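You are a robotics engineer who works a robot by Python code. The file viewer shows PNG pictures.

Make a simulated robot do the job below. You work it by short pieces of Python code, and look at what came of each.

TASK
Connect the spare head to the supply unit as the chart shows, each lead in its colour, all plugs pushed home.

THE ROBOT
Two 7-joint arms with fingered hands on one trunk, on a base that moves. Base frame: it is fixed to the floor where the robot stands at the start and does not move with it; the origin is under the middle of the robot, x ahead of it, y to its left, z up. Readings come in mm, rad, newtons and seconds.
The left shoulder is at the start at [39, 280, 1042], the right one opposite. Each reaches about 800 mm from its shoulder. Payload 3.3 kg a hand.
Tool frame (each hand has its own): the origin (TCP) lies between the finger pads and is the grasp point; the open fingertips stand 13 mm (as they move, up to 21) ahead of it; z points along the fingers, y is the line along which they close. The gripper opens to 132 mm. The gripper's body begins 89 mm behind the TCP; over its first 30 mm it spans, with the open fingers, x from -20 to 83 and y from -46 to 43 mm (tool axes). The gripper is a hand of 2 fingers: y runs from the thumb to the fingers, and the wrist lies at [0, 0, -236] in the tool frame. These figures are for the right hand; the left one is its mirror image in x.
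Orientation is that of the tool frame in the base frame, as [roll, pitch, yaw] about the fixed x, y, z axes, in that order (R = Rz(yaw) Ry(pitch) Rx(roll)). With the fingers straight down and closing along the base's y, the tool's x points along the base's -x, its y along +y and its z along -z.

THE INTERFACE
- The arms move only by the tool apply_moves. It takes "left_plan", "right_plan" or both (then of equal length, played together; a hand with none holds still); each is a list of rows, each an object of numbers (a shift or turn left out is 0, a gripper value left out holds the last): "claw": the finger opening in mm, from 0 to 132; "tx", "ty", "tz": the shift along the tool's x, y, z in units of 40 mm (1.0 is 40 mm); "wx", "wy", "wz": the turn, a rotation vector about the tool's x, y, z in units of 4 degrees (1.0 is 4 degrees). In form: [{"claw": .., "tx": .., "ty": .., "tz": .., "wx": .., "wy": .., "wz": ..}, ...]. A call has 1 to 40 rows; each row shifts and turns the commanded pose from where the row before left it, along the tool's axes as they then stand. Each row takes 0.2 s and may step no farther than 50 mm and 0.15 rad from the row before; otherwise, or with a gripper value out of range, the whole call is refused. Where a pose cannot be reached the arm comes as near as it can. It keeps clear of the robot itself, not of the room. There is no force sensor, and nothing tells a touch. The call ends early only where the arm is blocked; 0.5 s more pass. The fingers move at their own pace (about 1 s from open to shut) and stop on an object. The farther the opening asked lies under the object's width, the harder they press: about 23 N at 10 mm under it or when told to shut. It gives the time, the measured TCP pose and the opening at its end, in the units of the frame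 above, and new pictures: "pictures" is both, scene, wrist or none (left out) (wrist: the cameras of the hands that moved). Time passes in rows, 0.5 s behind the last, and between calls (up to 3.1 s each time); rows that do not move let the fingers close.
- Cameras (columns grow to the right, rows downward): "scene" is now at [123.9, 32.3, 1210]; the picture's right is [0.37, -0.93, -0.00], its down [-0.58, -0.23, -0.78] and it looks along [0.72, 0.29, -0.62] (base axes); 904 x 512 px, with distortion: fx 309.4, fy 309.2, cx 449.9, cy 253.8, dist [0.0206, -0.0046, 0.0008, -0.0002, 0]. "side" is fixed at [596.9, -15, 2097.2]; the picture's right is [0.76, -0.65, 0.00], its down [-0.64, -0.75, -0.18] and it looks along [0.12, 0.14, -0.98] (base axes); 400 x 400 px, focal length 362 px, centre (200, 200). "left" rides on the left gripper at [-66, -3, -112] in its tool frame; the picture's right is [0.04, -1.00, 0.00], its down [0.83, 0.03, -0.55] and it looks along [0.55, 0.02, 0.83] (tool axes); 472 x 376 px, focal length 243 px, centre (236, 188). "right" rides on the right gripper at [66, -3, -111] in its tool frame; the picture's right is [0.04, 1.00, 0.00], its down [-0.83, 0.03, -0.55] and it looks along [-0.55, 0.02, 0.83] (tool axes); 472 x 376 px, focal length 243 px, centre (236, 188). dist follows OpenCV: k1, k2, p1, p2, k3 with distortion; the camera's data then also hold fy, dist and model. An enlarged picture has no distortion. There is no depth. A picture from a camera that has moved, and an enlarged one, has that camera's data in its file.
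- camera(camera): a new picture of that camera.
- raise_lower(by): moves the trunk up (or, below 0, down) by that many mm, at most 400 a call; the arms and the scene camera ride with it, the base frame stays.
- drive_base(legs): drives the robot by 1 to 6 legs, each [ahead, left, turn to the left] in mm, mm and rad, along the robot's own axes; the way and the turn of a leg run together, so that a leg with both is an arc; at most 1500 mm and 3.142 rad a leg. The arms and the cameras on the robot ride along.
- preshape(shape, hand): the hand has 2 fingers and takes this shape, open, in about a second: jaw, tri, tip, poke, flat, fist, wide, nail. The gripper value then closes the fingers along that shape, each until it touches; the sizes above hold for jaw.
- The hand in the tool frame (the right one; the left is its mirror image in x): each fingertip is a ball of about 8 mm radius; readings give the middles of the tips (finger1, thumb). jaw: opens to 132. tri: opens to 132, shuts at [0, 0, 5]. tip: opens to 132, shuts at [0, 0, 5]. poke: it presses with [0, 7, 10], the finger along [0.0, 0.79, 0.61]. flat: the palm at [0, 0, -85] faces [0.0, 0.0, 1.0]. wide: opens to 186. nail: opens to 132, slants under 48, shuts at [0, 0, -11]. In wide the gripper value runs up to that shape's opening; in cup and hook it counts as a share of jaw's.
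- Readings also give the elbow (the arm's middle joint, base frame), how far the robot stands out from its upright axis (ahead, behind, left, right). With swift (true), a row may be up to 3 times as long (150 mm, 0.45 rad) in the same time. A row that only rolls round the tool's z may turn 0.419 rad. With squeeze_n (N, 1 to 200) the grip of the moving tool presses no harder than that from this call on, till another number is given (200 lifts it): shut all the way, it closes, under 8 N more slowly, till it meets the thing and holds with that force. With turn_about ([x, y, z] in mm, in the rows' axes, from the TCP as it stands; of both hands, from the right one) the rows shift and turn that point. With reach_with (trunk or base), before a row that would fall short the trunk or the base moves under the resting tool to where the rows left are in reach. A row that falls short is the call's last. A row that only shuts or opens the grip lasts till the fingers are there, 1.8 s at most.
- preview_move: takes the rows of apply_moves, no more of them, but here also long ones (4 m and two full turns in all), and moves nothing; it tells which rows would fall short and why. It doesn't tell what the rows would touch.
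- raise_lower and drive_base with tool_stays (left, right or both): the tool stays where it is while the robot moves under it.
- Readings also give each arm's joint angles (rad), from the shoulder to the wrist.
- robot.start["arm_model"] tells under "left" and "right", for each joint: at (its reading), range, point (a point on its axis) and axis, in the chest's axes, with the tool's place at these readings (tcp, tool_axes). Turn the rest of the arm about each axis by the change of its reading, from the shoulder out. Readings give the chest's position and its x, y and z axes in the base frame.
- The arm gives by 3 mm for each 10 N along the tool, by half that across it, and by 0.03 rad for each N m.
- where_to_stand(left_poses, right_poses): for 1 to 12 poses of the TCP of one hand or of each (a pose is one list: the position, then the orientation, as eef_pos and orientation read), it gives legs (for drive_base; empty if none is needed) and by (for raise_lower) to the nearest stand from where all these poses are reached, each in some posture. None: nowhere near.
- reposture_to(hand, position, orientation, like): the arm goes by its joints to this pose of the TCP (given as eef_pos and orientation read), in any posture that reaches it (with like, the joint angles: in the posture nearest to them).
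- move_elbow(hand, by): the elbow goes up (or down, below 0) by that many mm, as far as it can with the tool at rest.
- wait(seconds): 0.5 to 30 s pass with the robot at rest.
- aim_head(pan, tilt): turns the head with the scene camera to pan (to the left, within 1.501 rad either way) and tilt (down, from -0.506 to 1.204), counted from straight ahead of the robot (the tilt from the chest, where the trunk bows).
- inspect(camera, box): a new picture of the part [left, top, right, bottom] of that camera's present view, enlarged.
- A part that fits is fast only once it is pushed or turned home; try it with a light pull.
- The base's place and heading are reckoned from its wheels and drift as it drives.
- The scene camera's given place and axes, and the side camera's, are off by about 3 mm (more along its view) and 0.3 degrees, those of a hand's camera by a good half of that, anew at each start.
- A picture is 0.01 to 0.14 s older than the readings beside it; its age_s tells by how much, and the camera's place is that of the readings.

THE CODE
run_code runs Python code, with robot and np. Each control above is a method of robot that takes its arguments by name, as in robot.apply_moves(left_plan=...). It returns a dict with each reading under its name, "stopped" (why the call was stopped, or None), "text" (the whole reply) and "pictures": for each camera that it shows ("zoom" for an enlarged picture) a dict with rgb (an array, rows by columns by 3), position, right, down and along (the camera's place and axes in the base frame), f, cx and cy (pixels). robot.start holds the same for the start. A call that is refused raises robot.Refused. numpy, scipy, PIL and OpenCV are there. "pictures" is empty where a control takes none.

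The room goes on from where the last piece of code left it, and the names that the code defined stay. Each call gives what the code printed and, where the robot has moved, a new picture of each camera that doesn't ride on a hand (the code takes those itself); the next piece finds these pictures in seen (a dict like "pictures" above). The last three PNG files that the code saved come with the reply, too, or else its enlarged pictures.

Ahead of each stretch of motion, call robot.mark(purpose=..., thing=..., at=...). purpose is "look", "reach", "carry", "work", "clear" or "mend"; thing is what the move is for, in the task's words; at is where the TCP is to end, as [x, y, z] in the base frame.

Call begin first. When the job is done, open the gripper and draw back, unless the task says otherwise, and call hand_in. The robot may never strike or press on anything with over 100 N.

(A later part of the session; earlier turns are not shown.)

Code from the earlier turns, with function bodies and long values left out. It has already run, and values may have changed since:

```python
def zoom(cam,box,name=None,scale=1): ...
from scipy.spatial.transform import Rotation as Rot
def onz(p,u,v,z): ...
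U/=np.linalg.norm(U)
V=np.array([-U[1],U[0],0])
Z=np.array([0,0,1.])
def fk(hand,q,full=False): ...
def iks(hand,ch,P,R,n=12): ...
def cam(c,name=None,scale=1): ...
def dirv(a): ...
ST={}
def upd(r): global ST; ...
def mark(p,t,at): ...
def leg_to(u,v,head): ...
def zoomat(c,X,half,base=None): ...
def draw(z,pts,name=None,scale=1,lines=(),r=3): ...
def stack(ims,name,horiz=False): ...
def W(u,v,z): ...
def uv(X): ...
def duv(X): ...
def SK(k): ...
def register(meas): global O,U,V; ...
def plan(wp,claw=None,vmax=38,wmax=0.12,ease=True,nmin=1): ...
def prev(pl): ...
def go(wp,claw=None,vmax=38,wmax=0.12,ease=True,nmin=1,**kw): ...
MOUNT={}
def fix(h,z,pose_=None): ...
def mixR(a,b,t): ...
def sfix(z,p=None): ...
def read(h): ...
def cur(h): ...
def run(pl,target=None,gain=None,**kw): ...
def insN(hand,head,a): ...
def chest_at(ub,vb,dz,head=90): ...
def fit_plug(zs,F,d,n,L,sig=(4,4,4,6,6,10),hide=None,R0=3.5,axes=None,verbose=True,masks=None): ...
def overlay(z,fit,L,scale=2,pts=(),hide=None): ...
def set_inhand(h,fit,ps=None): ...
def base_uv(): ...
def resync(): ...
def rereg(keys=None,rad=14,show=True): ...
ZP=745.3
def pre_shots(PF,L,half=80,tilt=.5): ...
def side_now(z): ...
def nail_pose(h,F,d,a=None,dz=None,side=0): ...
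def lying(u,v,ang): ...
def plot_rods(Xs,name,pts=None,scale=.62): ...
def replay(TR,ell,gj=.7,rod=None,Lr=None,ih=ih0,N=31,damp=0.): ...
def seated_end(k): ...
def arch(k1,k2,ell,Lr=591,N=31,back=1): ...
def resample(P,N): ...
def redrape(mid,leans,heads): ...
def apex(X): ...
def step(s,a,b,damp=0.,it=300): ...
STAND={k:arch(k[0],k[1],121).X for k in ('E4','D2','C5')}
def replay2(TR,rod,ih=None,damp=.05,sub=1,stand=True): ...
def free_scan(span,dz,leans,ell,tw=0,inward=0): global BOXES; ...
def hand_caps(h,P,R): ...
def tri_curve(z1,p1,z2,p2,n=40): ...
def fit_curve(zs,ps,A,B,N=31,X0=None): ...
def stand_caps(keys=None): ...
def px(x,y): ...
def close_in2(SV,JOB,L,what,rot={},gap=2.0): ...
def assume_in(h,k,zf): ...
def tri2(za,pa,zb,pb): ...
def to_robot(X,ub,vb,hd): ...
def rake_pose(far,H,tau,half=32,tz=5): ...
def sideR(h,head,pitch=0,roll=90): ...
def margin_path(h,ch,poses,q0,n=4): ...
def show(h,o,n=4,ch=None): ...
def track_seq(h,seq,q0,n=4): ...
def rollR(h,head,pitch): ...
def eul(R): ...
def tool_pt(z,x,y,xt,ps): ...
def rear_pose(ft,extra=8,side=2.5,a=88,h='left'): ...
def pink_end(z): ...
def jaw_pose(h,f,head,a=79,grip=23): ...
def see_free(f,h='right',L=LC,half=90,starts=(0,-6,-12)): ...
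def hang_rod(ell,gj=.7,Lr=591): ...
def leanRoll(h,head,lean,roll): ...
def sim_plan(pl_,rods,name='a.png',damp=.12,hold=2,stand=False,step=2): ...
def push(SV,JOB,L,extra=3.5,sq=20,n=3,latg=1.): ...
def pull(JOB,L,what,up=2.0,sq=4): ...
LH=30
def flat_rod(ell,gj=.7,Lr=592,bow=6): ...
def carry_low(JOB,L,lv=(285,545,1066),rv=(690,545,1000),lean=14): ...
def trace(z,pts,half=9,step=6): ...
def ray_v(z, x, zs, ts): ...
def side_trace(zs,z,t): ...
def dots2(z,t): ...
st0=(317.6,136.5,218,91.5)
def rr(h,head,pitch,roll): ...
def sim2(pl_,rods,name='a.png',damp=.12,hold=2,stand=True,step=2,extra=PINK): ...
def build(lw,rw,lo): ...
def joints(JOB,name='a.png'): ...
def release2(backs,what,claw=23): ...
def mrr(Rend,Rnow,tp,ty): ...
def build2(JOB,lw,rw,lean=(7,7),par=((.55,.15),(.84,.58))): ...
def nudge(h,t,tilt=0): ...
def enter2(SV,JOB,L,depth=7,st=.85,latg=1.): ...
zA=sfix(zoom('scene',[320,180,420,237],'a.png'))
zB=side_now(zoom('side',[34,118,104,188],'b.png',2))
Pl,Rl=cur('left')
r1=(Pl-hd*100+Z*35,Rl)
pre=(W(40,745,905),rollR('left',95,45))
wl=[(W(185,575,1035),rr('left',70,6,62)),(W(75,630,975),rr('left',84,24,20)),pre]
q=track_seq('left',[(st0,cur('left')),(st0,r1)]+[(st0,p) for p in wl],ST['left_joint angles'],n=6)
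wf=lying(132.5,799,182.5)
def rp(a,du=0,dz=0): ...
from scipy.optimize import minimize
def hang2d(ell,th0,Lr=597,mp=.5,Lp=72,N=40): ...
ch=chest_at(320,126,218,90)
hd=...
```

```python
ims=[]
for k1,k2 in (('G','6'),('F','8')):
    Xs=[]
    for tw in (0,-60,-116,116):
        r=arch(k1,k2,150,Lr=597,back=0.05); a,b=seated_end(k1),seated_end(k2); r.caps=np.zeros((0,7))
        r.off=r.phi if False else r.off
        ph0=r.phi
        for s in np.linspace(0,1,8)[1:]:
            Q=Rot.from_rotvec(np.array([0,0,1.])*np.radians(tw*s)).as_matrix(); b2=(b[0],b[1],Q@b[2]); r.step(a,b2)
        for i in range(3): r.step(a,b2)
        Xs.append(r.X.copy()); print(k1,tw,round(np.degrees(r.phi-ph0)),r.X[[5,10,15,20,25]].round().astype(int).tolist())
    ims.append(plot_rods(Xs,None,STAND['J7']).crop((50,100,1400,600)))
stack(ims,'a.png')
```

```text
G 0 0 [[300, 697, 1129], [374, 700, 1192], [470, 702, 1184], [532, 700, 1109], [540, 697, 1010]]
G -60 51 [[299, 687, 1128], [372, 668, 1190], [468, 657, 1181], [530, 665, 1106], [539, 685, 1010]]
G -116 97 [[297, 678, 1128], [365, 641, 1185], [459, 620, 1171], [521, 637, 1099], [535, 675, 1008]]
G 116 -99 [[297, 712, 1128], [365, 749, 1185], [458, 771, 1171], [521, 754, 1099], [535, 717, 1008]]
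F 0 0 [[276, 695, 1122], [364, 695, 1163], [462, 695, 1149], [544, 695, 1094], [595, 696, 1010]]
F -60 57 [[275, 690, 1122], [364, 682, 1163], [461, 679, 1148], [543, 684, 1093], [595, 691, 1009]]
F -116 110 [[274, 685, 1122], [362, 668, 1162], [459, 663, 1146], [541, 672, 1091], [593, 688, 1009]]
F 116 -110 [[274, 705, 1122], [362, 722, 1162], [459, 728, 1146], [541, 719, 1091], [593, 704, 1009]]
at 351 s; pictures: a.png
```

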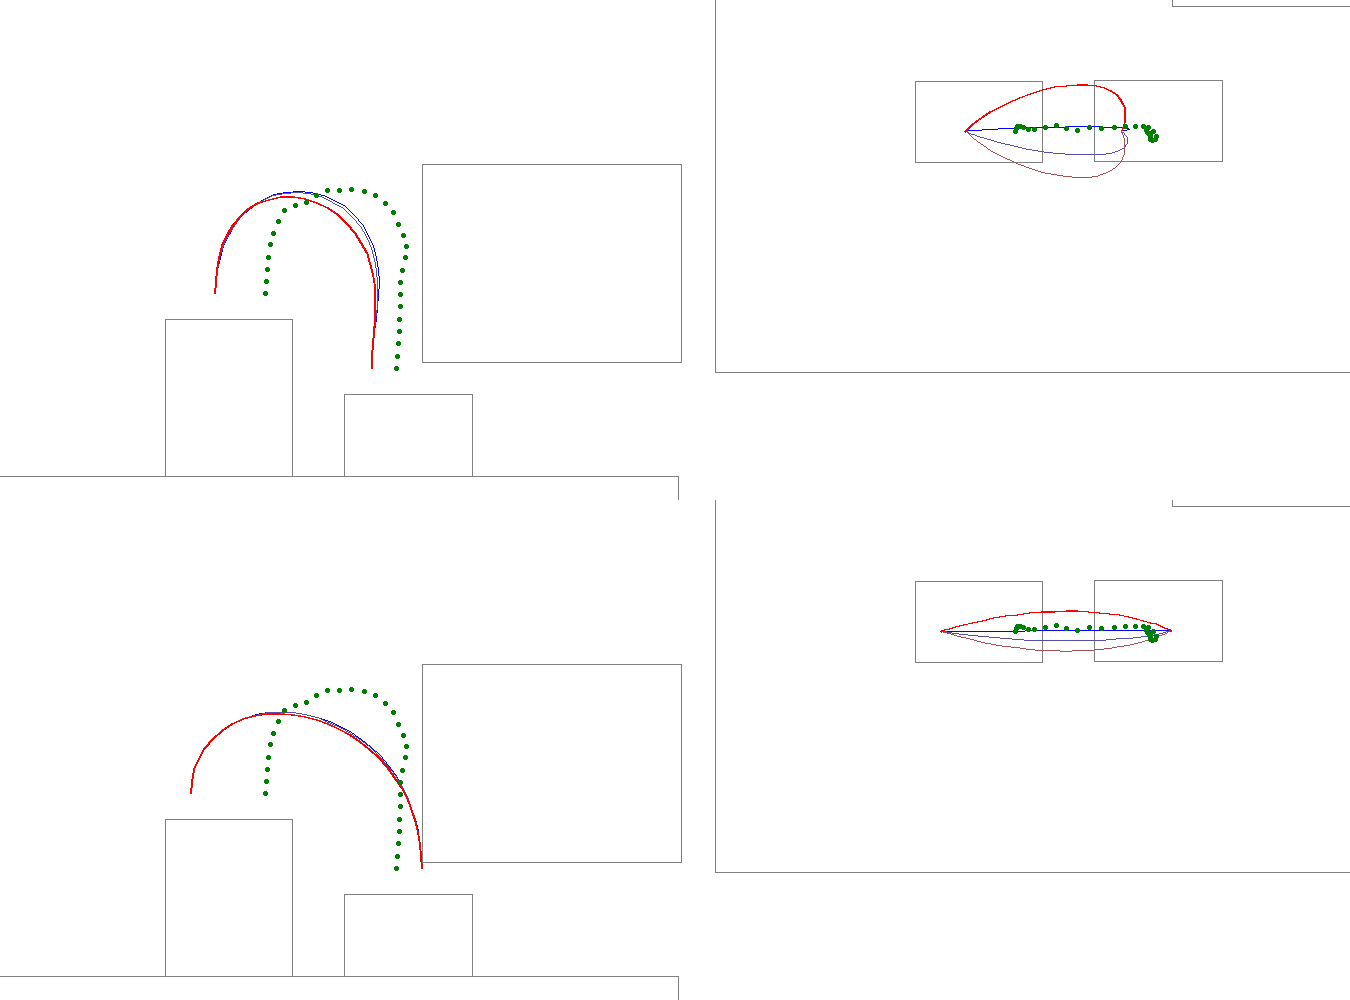

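```python
stl=(240,121,130,45); s1=(240,121,218,45); sF=(320,126,218,90); pre2=(pre[0]-Z*88,pre[1])
out1=(W(-10,800,830),rollR('left',100,58)); out2=(W(-40,810,940),rollR('left',95,24)); out3=(out2[0]+Z*88,out2[1])
seq=[(st0,pre),(s1,pre),(stl,pre2),(stl,rp(104,-15,24)),(stl,rp(104)),(stl,rp(86,-100)),(stl,out1),(stl,out2),(s1,out3),(sF,out3),(sF,(W(-65,820,1200),rollR('left',95,10))),(sF,(W(-60,825,1405),rollR('left',90,-15))),(sF,(W(-30,700,1410),rollR('left',82,-16))),(sF,(W(45,612,1410),rollR('left',72,-18))),(sF,(W(160,592,1405),rollR('left',62,-20)))]
for q0 in (q,[0.67,-0.06,-0.3,1.14,0.15,-1.03,0.21]):
    print(); track_seq('left',seq,q0,n=6)
```

```text
0 [ 40. 745. 905.] [ 0.99  0.54 -1.1   1.33 -0.61 -0.86  1.66] m 0.85 e 0.0 elbow [ -96.  372. 1123.]
   1 [ 40. 745. 905.] [ 0.39  1.59 -1.05  2.17 -0.63 -1.1   2.68] m 0.32 e 0.0 elbow [-135.  555. 1249.]
   2 [ 40. 745. 817.] [ 0.4   1.61 -1.07  2.19 -0.58 -1.1   2.66] m 0.32 e 0.1 elbow [-133.  557. 1166.]
   3 [143. 801. 758.] [ 1.1   1.06 -1.16  0.84 -1.24  0.06  2.12] m 0.22 e 0.1 elbow [  -3.  615. 1101.]
   4 [158. 801. 734.] [ 1.18  1.   -1.44  0.81 -1.09  0.19  2.21] m 0.26 e 0.0 elbow [  16.  618. 1099.]
   5 [ 55. 800. 734.] [ 1.34  1.01 -1.82  0.78 -1.16  0.17  2.24] m 0.31 e 0.0 elbow [  19.  623. 1117.]
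   6 [-10. 800. 830.] [ 1.45  1.67 -1.76  1.86 -0.95 -0.58  2.61] m 0.35 e 0.0 elbow [-146.  545. 1168.]
   7 [-40. 810. 940.] [ 1.34  1.98 -2.08  2.21  0.44 -0.98  1.61] m 0.30 e 0.1 elbow [-200.  468. 1185.]
   8 [ -40.  810. 1028.] [ 1.26  1.95 -2.04  2.2   0.43 -1.    1.64] m 0.31 e 0.0 elbow [-200.  472. 1277.]
   9 [ -40.  810. 1028.] [ 1.44  0.76 -1.78  1.35 -0.17 -0.63  1.85] m 0.39 e 0.0 elbow [-141.  374. 1222.]
   10 [ -65.  820. 1200.] [ 1.66  0.9  -1.7   1.49 -0.19 -0.66  1.77] m 0.80 e 0.0 elbow [-170.  352. 1272.]
   11 [ -60.  825. 1405.] [ 1.81  0.88 -1.66  1.38  0.13 -0.51  1.56] m 0.87 e 0.0 elbow [-166.  352. 1304.]
   12 [ -30.  700. 1410.] [ 1.87  1.23 -1.63  1.99  0.07 -0.62  1.58] m 0.52 e 0.0 elbow [-226.  266. 1294.]
   13 [  45.  612. 1410.] [ 1.89  1.34 -1.6   2.35  0.08 -0.71  1.61] m 0.17 e 0.1 elbow [-237.  238. 1289.]
   14 [ 160.  592. 1405.] [ 1.77  1.04 -1.6   2.4   0.34 -0.86  1.4 ] m 0.11 e 0.2 elbow [-197.  316. 1291.]

   0 [ 40. 745. 905.] [ 0.53  0.08 -0.22  1.38  0.06 -1.1   0.22] m 0.46 e 0.0 elbow [  16.  316. 1021.]
   1 [ 40. 745. 905.] [-0.24  0.13  0.58  2.18  0.18 -1.29  0.23] m 0.33 e 0.1 elbow [-16. 336. 978.]
   2 [ 40. 745. 817.] [-0.2   0.08  0.64  2.2   0.11 -1.29  0.23] m 0.31 e 0.0 elbow [ -2. 333. 888.]
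   3 [143. 801. 758.] [ 0.63  0.29  0.81  1.19  0.05 -1.8  -0.04] m 0.21 e 0.1 elbow [106. 530. 957.]
   4 [158. 801. 734.] [ 0.64  0.28  0.79  1.11  0.05 -1.7  -0.03] m 0.23 e 0.1 elbow [111. 528. 956.]
   5 [ 55. 800. 734.] [ 0.5   0.45  0.59  1.12  0.06 -1.74  0.05] m 0.26 e 0.0 elbow [ 57. 532. 953.]
   6 [-10. 800. 830.] [ 0.18  0.24  0.86  1.91  0.11 -1.62 -0.02] m 0.25 e 0.0 elbow [ 37. 441. 900.]
   7 [-40. 810. 940.] [ 1.49  0.14  2.29  2.19 -0.86 -1.38 -1.15] m 0.28 e 0.5 elbow [ 217.  581. 1118.]
   8 [ -40.  810. 1028.] [ 1.45  0.09  2.23  2.19 -0.71 -1.35 -1.23] m 0.27 e 0.2 elbow [ 222.  569. 1203.]
   9 [ -40.  810. 1028.] [ 1.77 -0.31  2.39  1.35  0.19 -0.65 -2.45] m 0.04 e 0.3 elbow [ 109.  430. 1292.]
   10 [ -65.  820. 1200.] [ 2.08 -0.28  2.38  1.49  0.29 -0.74 -2.57] m 0.10 e 0.2 elbow [ 102.  410. 1376.]
   11 [ -60.  825. 1405.] [ 2.25 -0.24  2.35  1.38  0.21 -0.92 -2.49] m 0.12 e 0.1 elbow [  89.  387. 1422.]
   12 [ -30.  700. 1410.] [ 1.9  -0.48  1.37  1.89  1.39 -1.48 -2.73] m -0.08 e 1.1 elbow [ 149.  405. 1349.]
   13 [  45.  612. 1410.] [ 1.14 -0.31  0.27  2.33  1.33 -1.83 -1.65] m -0.07 e 1.1 elbow [ 122.  411. 1165.]
   14 [ 160.  592. 1405.] [ 1.03 -0.46 -0.04  2.41  1.49 -1.71 -1.66] m -0.06 e 2.2 elbow [ 170.  383. 1146.]
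at 351 s; pictures: none, as the robot has not moved
```

```python
release2({'left':(100,35),'right':(60,14)},'blue hose')
wl=[(W(190,565,1040),rr('left',70,6,65)),(W(75,625,980),rr('left',84,24,22)),pre]
wr=[(W(635,585,920),insN('right',110,86)),(W(570,535,935),insN('right',116,80)),(W(490,505,945),insN('right',122,76))]
pl_=plan({'left':wl,'right':wr},vmax=34); prev(pl_)
zoom('scene',[370,40,660,260],'a.png')
```

```text
every row is in reach
left fingertips at the last pose, as now bent (base frame): [[539.0, 369.0, 1048.0], [555.0, 348.0, 1048.0]]
right fingertips at
left read [ 282.7  611.8 1047.6] lag [-0.5 -0.9 -0.3] rot [ 0.1 -0.   0.2] grip 24.2 q [ 0.68  0.37 -1.58  1.91  1.03 -0.55  1.93]
right read [663.4 647.5 904.8] lag [-0.6 -0.5 -1.2] rot [-0.1  0.   0.2] grip 23.1 q [-0.03  0.69 -0.47  1.48  0.32  0.27  2.27]
rows 17 | every row is in reach
left fingertips at the last pose, as now bent (base frame): [[416.0, 608.0, 927.0], [403.0, 582.0, 899.0]]
right fingertips at the last pose, as now bent (base frame): [[700.0, 158.0, 947.0], [661.0, 156.0, 947.0]]
at 354 s; pictures: scene, side, a.png
```

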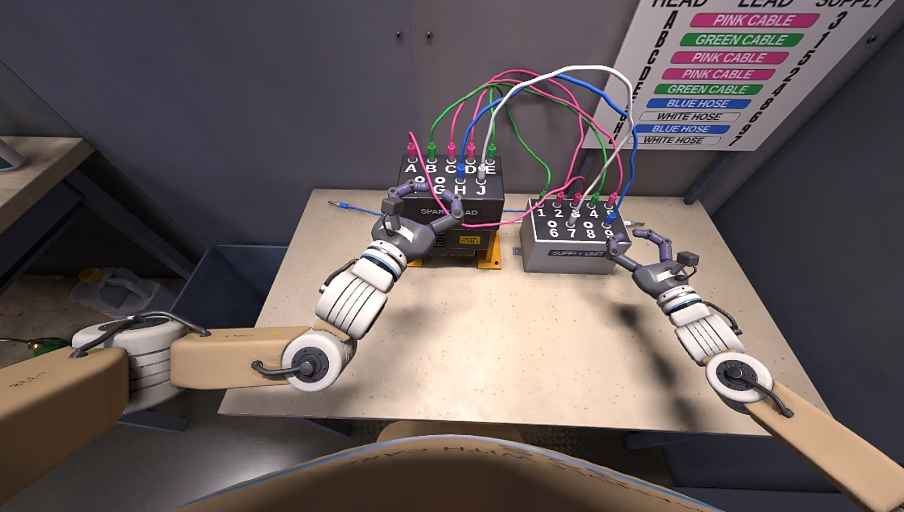

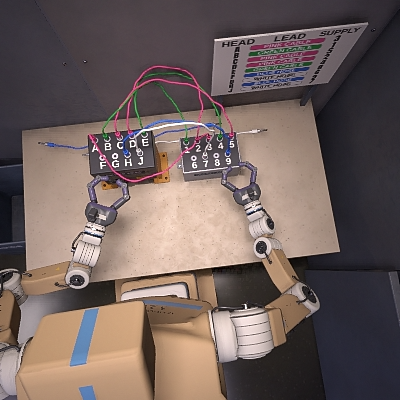

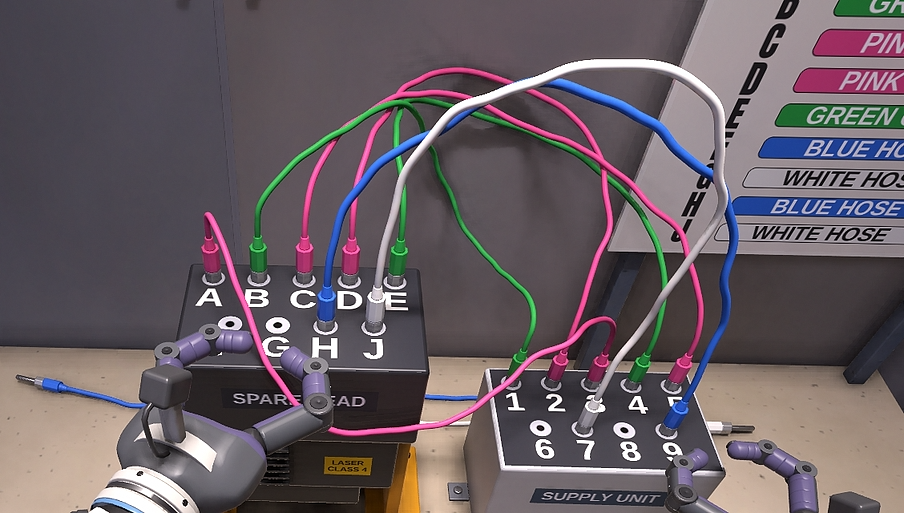

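```python
mark('reach','white hose',rp(104)[0])
run(pl_)
print(leg_to(240,121,45))
```

```text
left read [ 38.3 747.1 906.9] lag [-1.7  2.1  1.9] rot [-0.  -0.2 -0.1] grip 24.1 q [ 1.17  0.56 -1.4   1.32 -0.64 -0.75  1.91]
right read [488.4 504.5 944.7] lag [-1.6 -0.5 -0.3] rot [ 0.   0.  -0.2] grip 23.1 q [-0.31  0.81 -0.61  2.24  0.26 -0.26  1.99]
[-44.42855178225653, 68.18061225373368, -0.811232235374103]
at 359 s; pictures: scene, side
```

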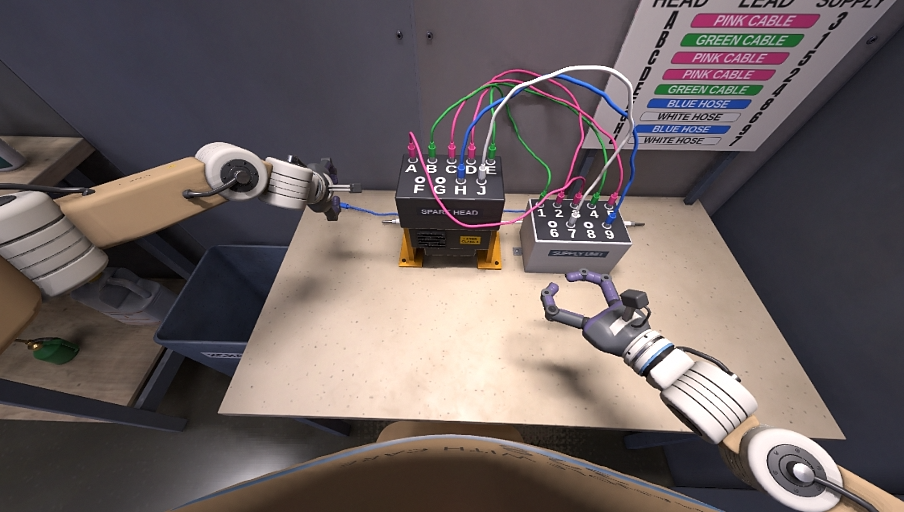

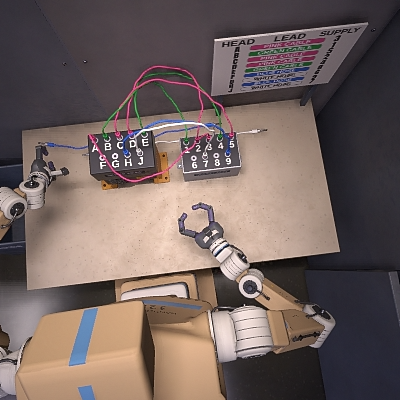

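```python
c0=cur('left')
for stl in [(240,121,130,45),(255,121,130,48)]:
    s1=(stl[0],stl[1],218,stl[3])
    track_seq('left',[(st0,c0),(s1,c0),(stl,(c0[0]-Z*88,c0[1])),(stl,rp(104,-15,24)),(stl,rp(104)),(stl,rp(86,-100)),(stl,out1),(stl,out2)],ST['left_joint angles'],n=6)
print(ST['text'][-900:])
```

```text
0 [ 39. 746. 906.] [ 1.17  0.56 -1.41  1.32 -0.63 -0.76  1.91] m 0.83 e 0.0 elbow [-100.  388. 1159.]
   1 [ 39. 746. 906.] [ 0.8   1.6  -1.45  2.17 -0.62 -1.09  2.66] m 0.34 e 0.0 elbow [-137.  552. 1250.]
   2 [ 39. 746. 818.] [ 0.81  1.62 -1.47  2.19 -0.57 -1.09  2.63] m 0.32 e 0.1 elbow [-136.  554. 1165.]
   3 [143. 801. 758.] [ 1.22  1.08 -1.43  0.91 -1.14  0.18  2.23] m 0.30 e 0.1 elbow [  -5.  617. 1114.]
   4 [158. 801. 734.] [ 1.23  1.01 -1.57  0.85 -1.03  0.25  2.28] m 0.35 e 0.0 elbow [  15.  620. 1106.]
   5 [ 55. 800. 734.] [ 1.37  1.01 -1.89  0.8  -1.13  0.2   2.27] m 0.33 e 0.0 elbow [  19.  623. 1120.]
   6 [-10. 800. 830.] [ 1.5   1.67 -1.81  1.86 -0.95 -0.58  2.61] m 0.37 e 0.0 elbow [-147.  544. 1167.]
   7 [-40. 810. 940.] [ 1.39  1.99 -2.11  2.21  0.42 -0.98  1.59] m 0.30 e 0.1 elbow [-202.  465. 1181.]
   0 [ 39. 746. 906.] [ 1.17  0.56 -1.41  1.32 -0.63 -0.76  1.91] m 0.83 e 0.0 elbow [-100.  388. 1159.]
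   1 [ 39. 746. 906.] [ 0.82  1.57 -1.45  2.14 -0.59 -1.06  2.57] m 0.38 e 0.0 elbow [-140.  536. 1245.]
   2 [ 39. 746. 818.] [ 0.83  1.59 -1.45  2.16 -0.55 -1.06  2.55] m 0.36 e 0.0 elbow [-139.  538. 1160.]
   3 [143. 801. 758.] [ 1.27  0.99 -1.49  0.79 -1.15  0.22  2.16] m 0.31 e 0.0 elbow [  11.  610. 1113.]
   4 [158. 801. 734.] [ 1.28  0.92 -1.65  0.74 -1.03  0.31  2.23] m 0.34 e 0.0 elbow [  32.  612. 1105.]
   5 [ 55. 800. 734.] [ 1.39  0.9  -1.98  0.68 -1.11  0.29  2.23] m 0.35 e 0.0 elbow [  37.  615. 1117.]
   6 [-10. 800. 830.] [ 1.57  1.61 -1.86  1.81 -0.94 -0.56  2.56] m 0.39 e 0.0 elbow [-142.  535. 1164.]
   7 [-40. 810. 940.] [ 1.44  1.95 -2.08  2.17  0.32 -0.96  1.63] m 0.34 e 0.0 elbow [-200.  452. 1175.]
h: 24.1
left_shape: nail
left_fingertips: [[0.5, 20.3, -11.3], [-0.3, -20.1, -11.4]]
left_joint angles: [1.173, 0.564, -1.403, 1.319, -0.641, -0.754, 1.909]
left_elbow: [109.9, 360.3, 1158.9]
right_eef_pos: [678.9, 168.9, 944.7]
right_orientation: [-3.141, -1.327, 1.596]
right_grip_width: 23.1
right_shape: nail
right_fingertips: [[0.3, 18.8, -11.2], [0.1, -20.1, -11.9]]
right_joint angles: [-0.311, 0.81, -0.613, 2.244, 0.26, -0.26, 1.986]
right_elbow: [753.9, -320.6, 1051.2]
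left joints allow a turn about the tool's z of: [5.76, -3.316]
right joints allow a turn about the tool's z of: [1.047, -5.061]
trunk travel left (down, up): [-540.0, 221.0]
robot x, y, heading: [345.8, -62.7, 1.068]
stands out: [651.0, 285.0, 481.0, 553.0]
chest position: [346.4, -61.6, 1259.3]
chest axes: [[0.4813, 0.8765, -0.0148], [-0.8765, 0.4813, 0.0003], [0.0073, 0.0128, 0.9999]]
head pan, tilt: [0.002, 0.949]
at 359 s; pictures: none, as the robot has not moved
```

```python
mark('reach','white hose',rp(104)[0])
upd(robot.drive_base(legs=[leg_to(245,121,46)],tool_stays='left')); print(base_uv(),ST['left_joint angles'],uv(read('left')[0]))
if not ST.get('stopped'):
    upd(robot.raise_lower(by=-88)); resync(); print(uv(read('left')[0]),uv(read('right')[0]),ST['left_joint angles'],ST['chest position'])
    b0=sfix(cam('scene')); draw(b0,[SK(k) for k in 'FG68']+[W(102.4,797.5,ZP)],'a.png',scale=2)
```

```text
(array([244.56, 113.33]), np.float64(43.29443272139727)) [0.731, 1.599, -1.375, 2.155, -0.609, -1.061, 2.623] [ 65.57 755.06 905.7 ]
[ 64.93 753.98 819.8 ] [634.1  235.93 859.  ] [0.421, 1.621, -1.068, 2.175, -0.583, -1.063, 2.63] [277.6, -42.0, 1170.6]
at 367 s; pictures: scene, side, a.png
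```

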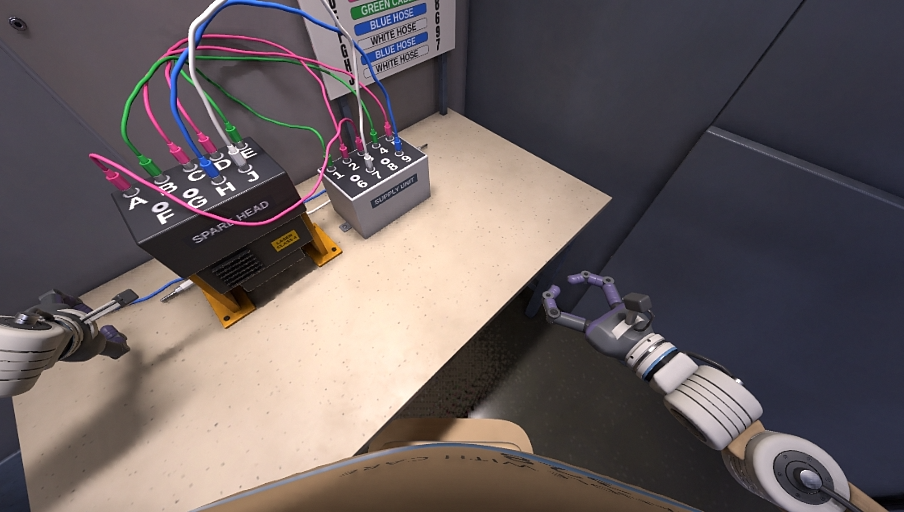

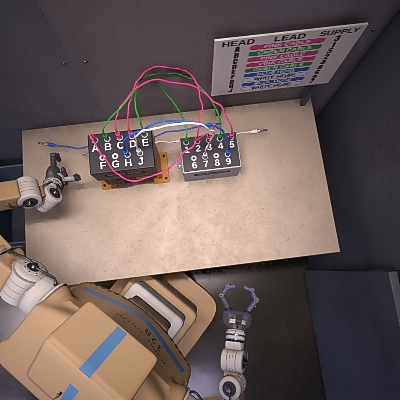

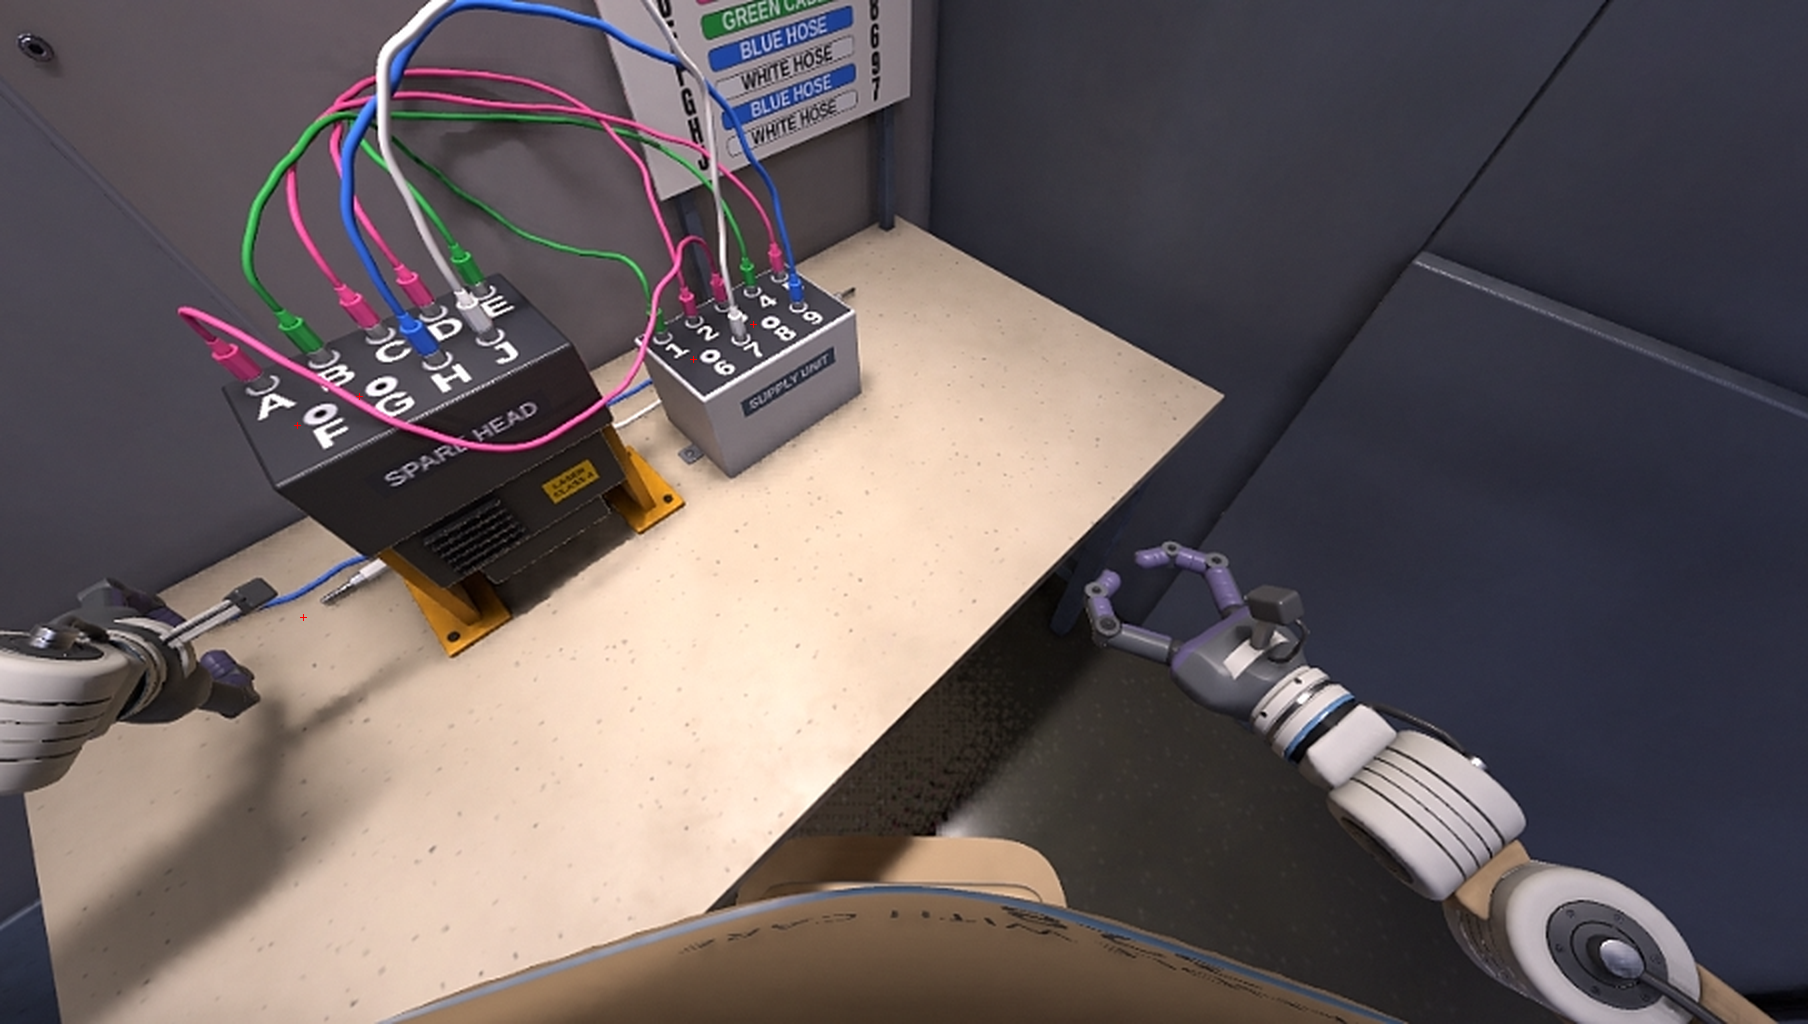

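```python
register({k:onz(b0,(x+.5)/2-.5,(y+.5)/2-.5,SK(k)[2]) for k,(x,y) in dict(F=(319,413),G=(380,385),**{'6':(710,356),'8':(771,323)}).items()})
rereg(keys=list('FG68'),rad=6)
print(uv(read('left')[0]))
b0=sfix(cam('scene')); zw=sfix(zoomat('scene',W(135,799,ZP),40,b0))
wf=lying(132.5,799,182.5); ft=fit_plug([zw],*wf,LH,sig=(4,4,.3,.3,3,3),R0=4); print(uv(ft[0]),np.degrees(np.arctan2(ft[1]@V,ft[1]@U)))
overlay(zw,ft,LH,scale=1.3).save('b.png')
```

```text
frame [-0.76 -4.32  0.  ] -32.44265956866437 res {'F': [-0.4, -0.4], 'G': [-0.1, 0.4], '6': [0.1, 0.3], '8': [0.4, -0.3]}
frame [  1.52 -10.94   0.  ] -32.01069672415058 res {'F': [0.0, -0.0], 'G': [-0.2, 0.0], '6': [0.0, -0.1], '8': [0.2, 0.1]}
base (array([247.09, 113.11]), np.float64(45.01683867362026))
[ 48.23 748.16 819.8 ]
fit dp [ 0.8 -1.5 -0.   0.2  1.1 -2.7] n [138] rms 0.49
[131.65 800.12 745.22] -176.3777419581478
at 367 s; pictures: a.png, b.png
```

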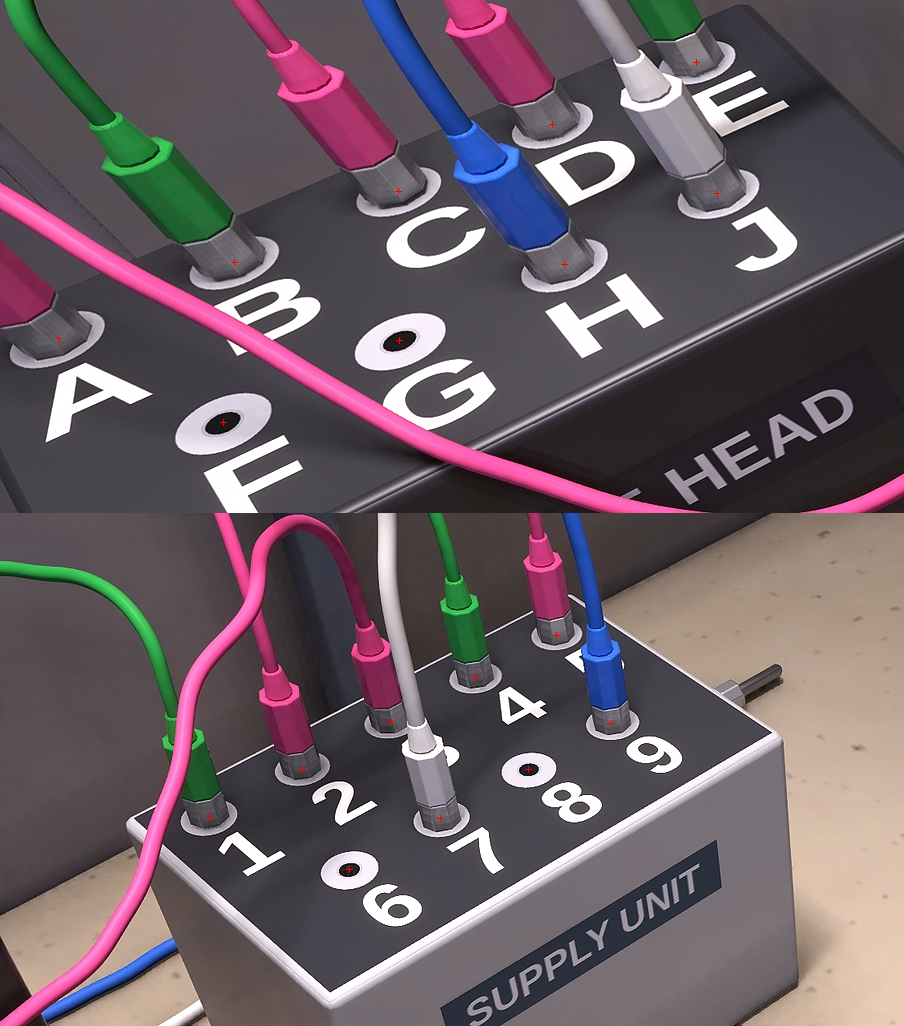

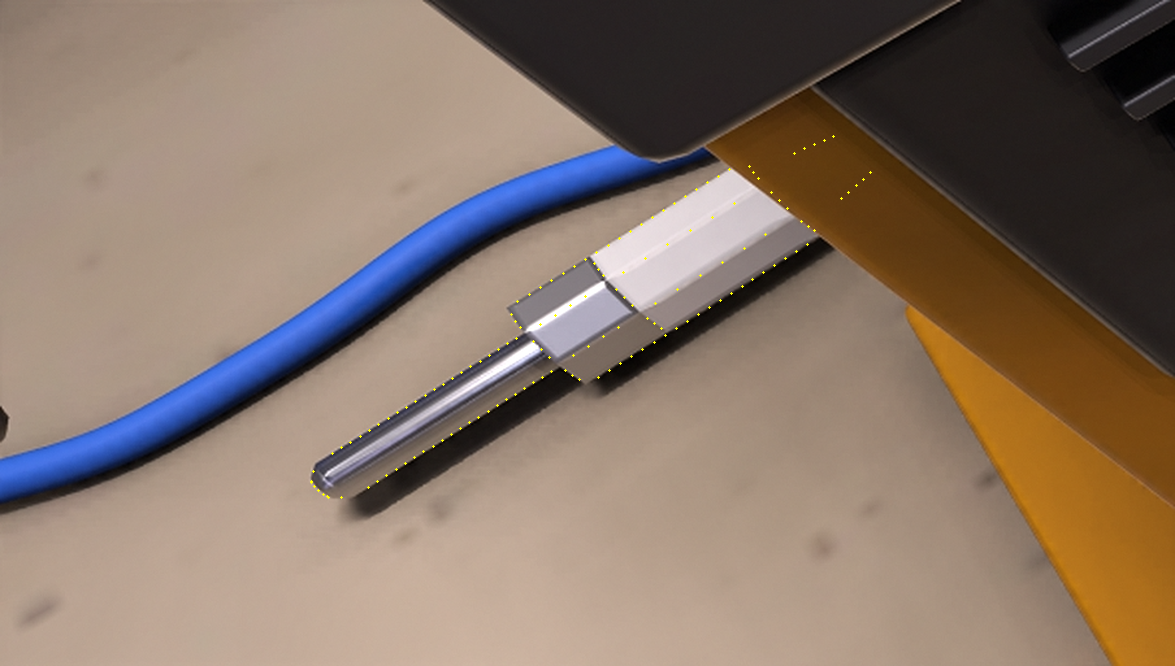

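```python
print('plate corner',uv(onz(zw,908/1.3,312/1.3,746)).round(1),uv(onz(zw,908/1.3,318/1.3,742)).round(1),'cord',[uv(onz(zw,x/1.3,y/1.3,741)).round(1).tolist() for x,y in [(520,195),(610,165),(690,152)]])
PF={'left':ft}; gl=rear_pose(ft,extra=-5,side=2.5,a=104); print(uv(gl[0]))
P,R=cur('left'); hov=(gl[0]+Z*22-U*14,gl[1])
wl=[(W(85,780,800),mixR(R,gl[1],.65)),hov]
pl_=plan({'left':wl},claw={'left':23},vmax=24,wmax=.11); prev(pl_)
stl=(247,113,130,45); q_=track_seq('left',[(stl,cur('left'))]+[(stl,p) for p in wl+[gl]],ST['left_joint angles'],n=6)
ch=chest_at(*stl); print([uv(ch[0]+ch[1]@p).round().tolist() for p in fk('left',q_,True)[2]])
print('cam',uv(gl[0]+gl[1]@MOUNT['left'][0]).round(), 'at hover',uv(hov[0]+hov[1]@MOUNT['left'][0]).round())
```

```text
plate corner [169.2 769.9 746. ] [167.9 773.1 742. ] cord [[135.4, 833.8, 741.0], [146.3, 830.1, 741.0], [155.3, 824.3, 741.0]]
[157.46 799.51 734.46]
rows 11 | every row is in reach
left fingertips at the last pose, as now bent (base frame): [[558.0, 608.0, 766.0], [536.0, 575.0, 767.0]]
   0 [ 48. 748. 820.] [ 0.42  1.63 -1.09  2.16 -0.52 -1.05  2.58] m 0.35 e 0.0 elbow [-127.  548. 1171.]
   1 [ 85. 780. 800.] [ 0.68  1.47 -0.87  1.6  -1.03 -0.2   2.41] m 0.37 e 0.0 elbow [-103.  566. 1142.]
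   2 [143. 800. 756.] [ 1.2   1.02 -1.35  0.72 -1.21  0.18  2.01] m 0.25 e 0.0 elbow [  20.  612. 1107.]
   3 [157. 800. 734.] [ 1.25  0.96 -1.59  0.7  -1.07  0.32  2.12] m 0.29 e 0.0 elbow [  37.  613. 1103.]
[[115.0, 284.0, 1173.0], [69.0, 331.0, 1173.0], [51.0, 414.0, 1155.0], [37.0, 613.0, 1103.0], [102.0, 789.0, 1034.0], [100.0, 801.0, 964.0], [114.0, 801.0, 910.0]]
cam [193. 796. 857.] at hover [179. 796. 879.]
at 367 s; pictures: scene, side
```

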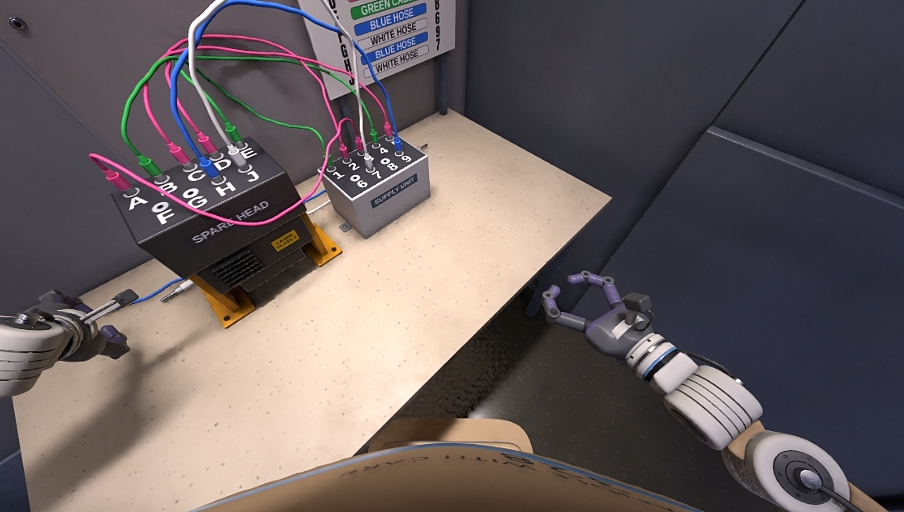

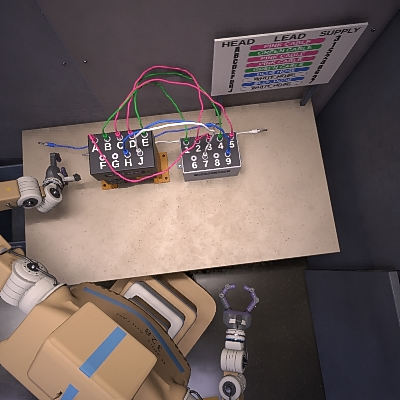

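```python
def collar(ft,s=15): return (ft[0]+ft[1]*s,ft[1],ft[2])
gl=rear_pose(collar(ft),extra=-2,side=2.5,a=104); print(uv(gl[0]))
hov=(gl[0]+Z*20-U*3,gl[1])
wl=[(W(82,780,800),mixR(R,gl[1],.65)),hov]
pl_=plan({'left':wl},claw={'left':23},vmax=24,wmax=.11); t_=robot.preview_move(**pl_)['text']; print(t_[:100])
if t_.startswith('every'):
    mark('reach','white hose',gl[0]); run(pl_); zz=pre_shots(PF,LH,half=100)
    zoom('scene',[100,230,260,321],'a.png')
```

```text
[142.59 798.71 734.41]
every row is in reach
left fingertips at the last pose, as now bent (base frame): [[553.0, 610.0, 76
left read [141.2 798.8 753.4] lag [ 1.6  0.1 -1. ] rot [-0.1  0.   0.1] grip 24.1 q [ 1.02  1.01 -0.94  0.72 -1.32 -0.06  1.96]
fit dp [-1.6  2.2  0.9 -0.  -1.  -3.4] n [140] rms 0.59
fit dp [-0.  -0.   0.1  0.   0.  -0.2] n [139] rms 0.56
left face [133.41 798.27 746.2 ] ang -177.3 n [ 0.   -0.11  0.99]
at 370 s; pictures: scene, side, b.png, a.png
```

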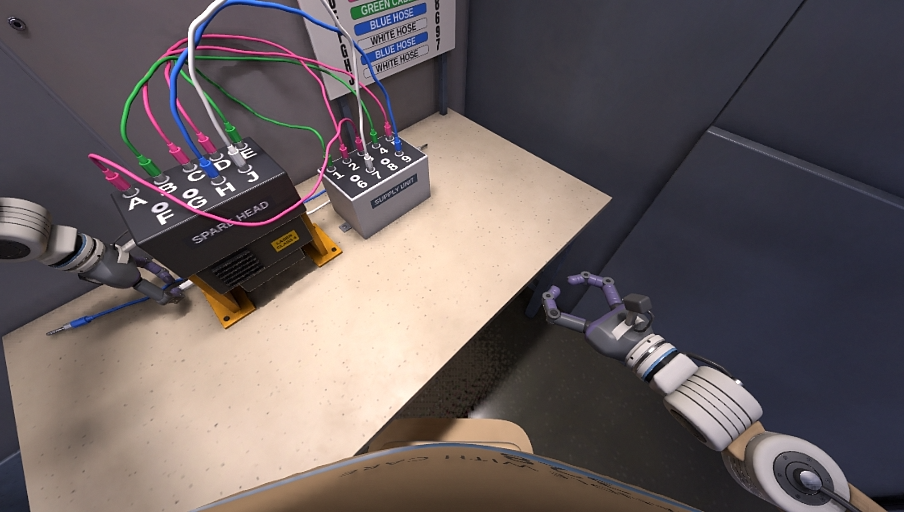

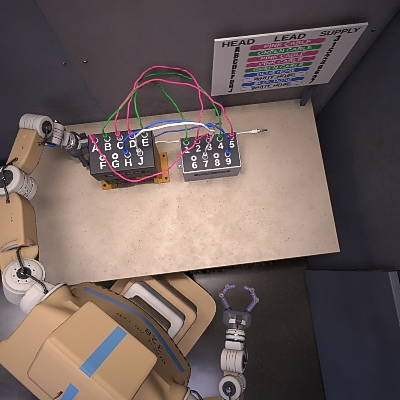

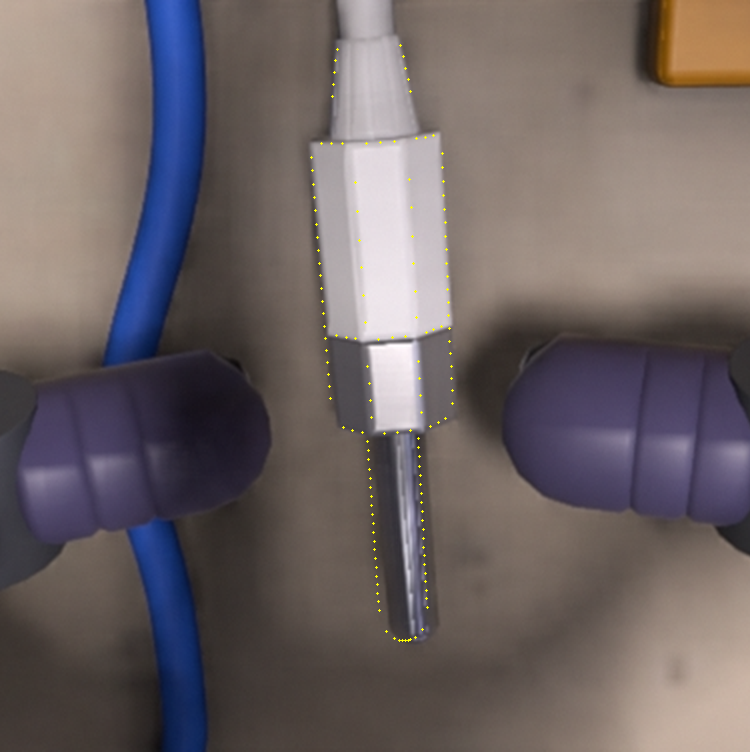

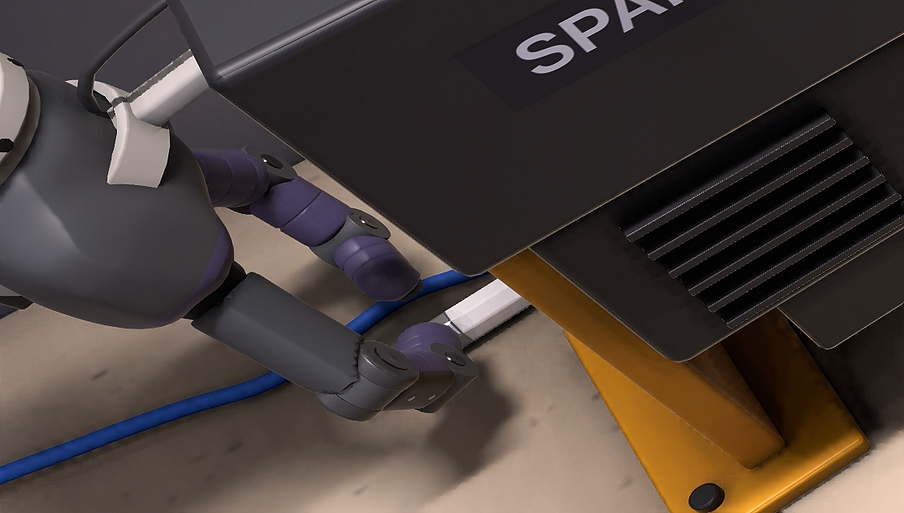

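```python
ft=PF['left']; gl=rear_pose(collar(ft,16),extra=0,side=2.8,a=104)
mark('reach','white hose',gl[0])
go({'left':[(gl[0]+Z*8,gl[1]),gl]},vmax=10)
set_inhand('left',ft,read('left'))
run({'left_plan':[{'claw':0}]},squeeze_n=5)
z=fix('left',zoomat('left',ft[0]-ft[1]*10,100,fix('left',cam('left')))); overlay(z,ft,LH).save('b.png')
```

```text
left read [143.1 797.5 736.9] lag [-0.3  1.   1.5] rot [ 0.2 -0.1  0.1] grip 24.8 q [ 0.99  0.99 -0.94  0.69 -1.28 -0.05  1.96]
left in hand: face [  7.1   1.3 -11.4] a 104.0 yaw 0.1 | grip 6.7 behind face, e 2.4
left read [143.7 798.3 738.2] lag [0.3 1.8 2.8] rot [ 0.3 -0.1  0.2] grip 15.9 q [ 0.99  0.99 -0.94  0.69 -1.27 -0.05  1.96]
at 372 s; pictures: scene, side, b.png
```

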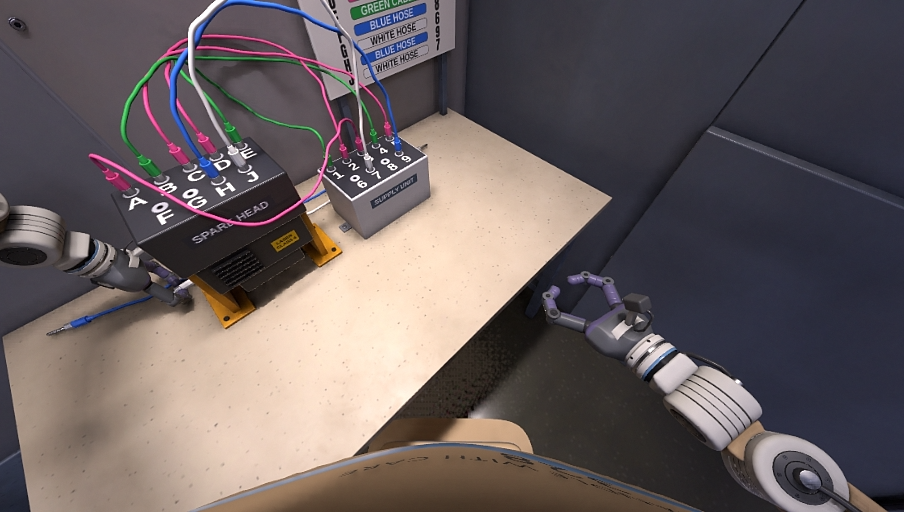

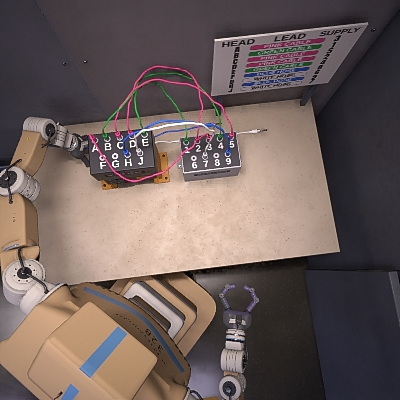

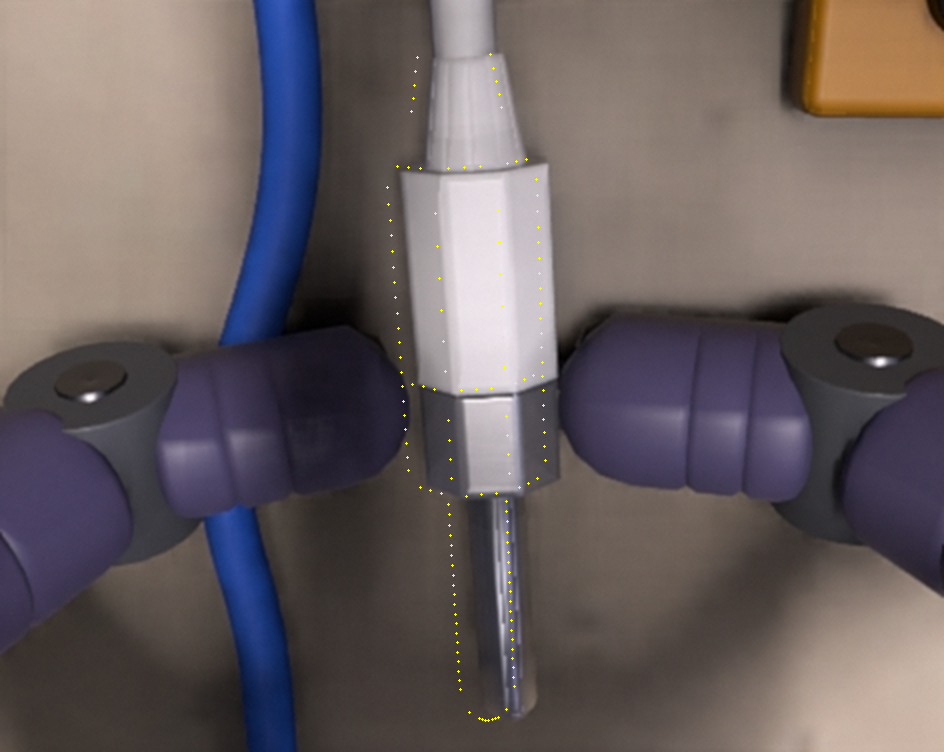

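```python
run({'left_plan':[{'claw':0}]},squeeze_n=11)
z=fix('left',zoomat('left',ft[0]-ft[1]*10,100,fix('left',cam('left')))); overlay(z,ft,LH).save('b.png')
```

```text
left read [143.7 798.4 737.7] lag [0.3 2.  2.3] rot [ 0.3 -0.2  0.2] grip 13.0 q [ 0.99  0.99 -0.94  0.69 -1.27 -0.05  1.96]
at 373 s; pictures: scene, side, b.png
```

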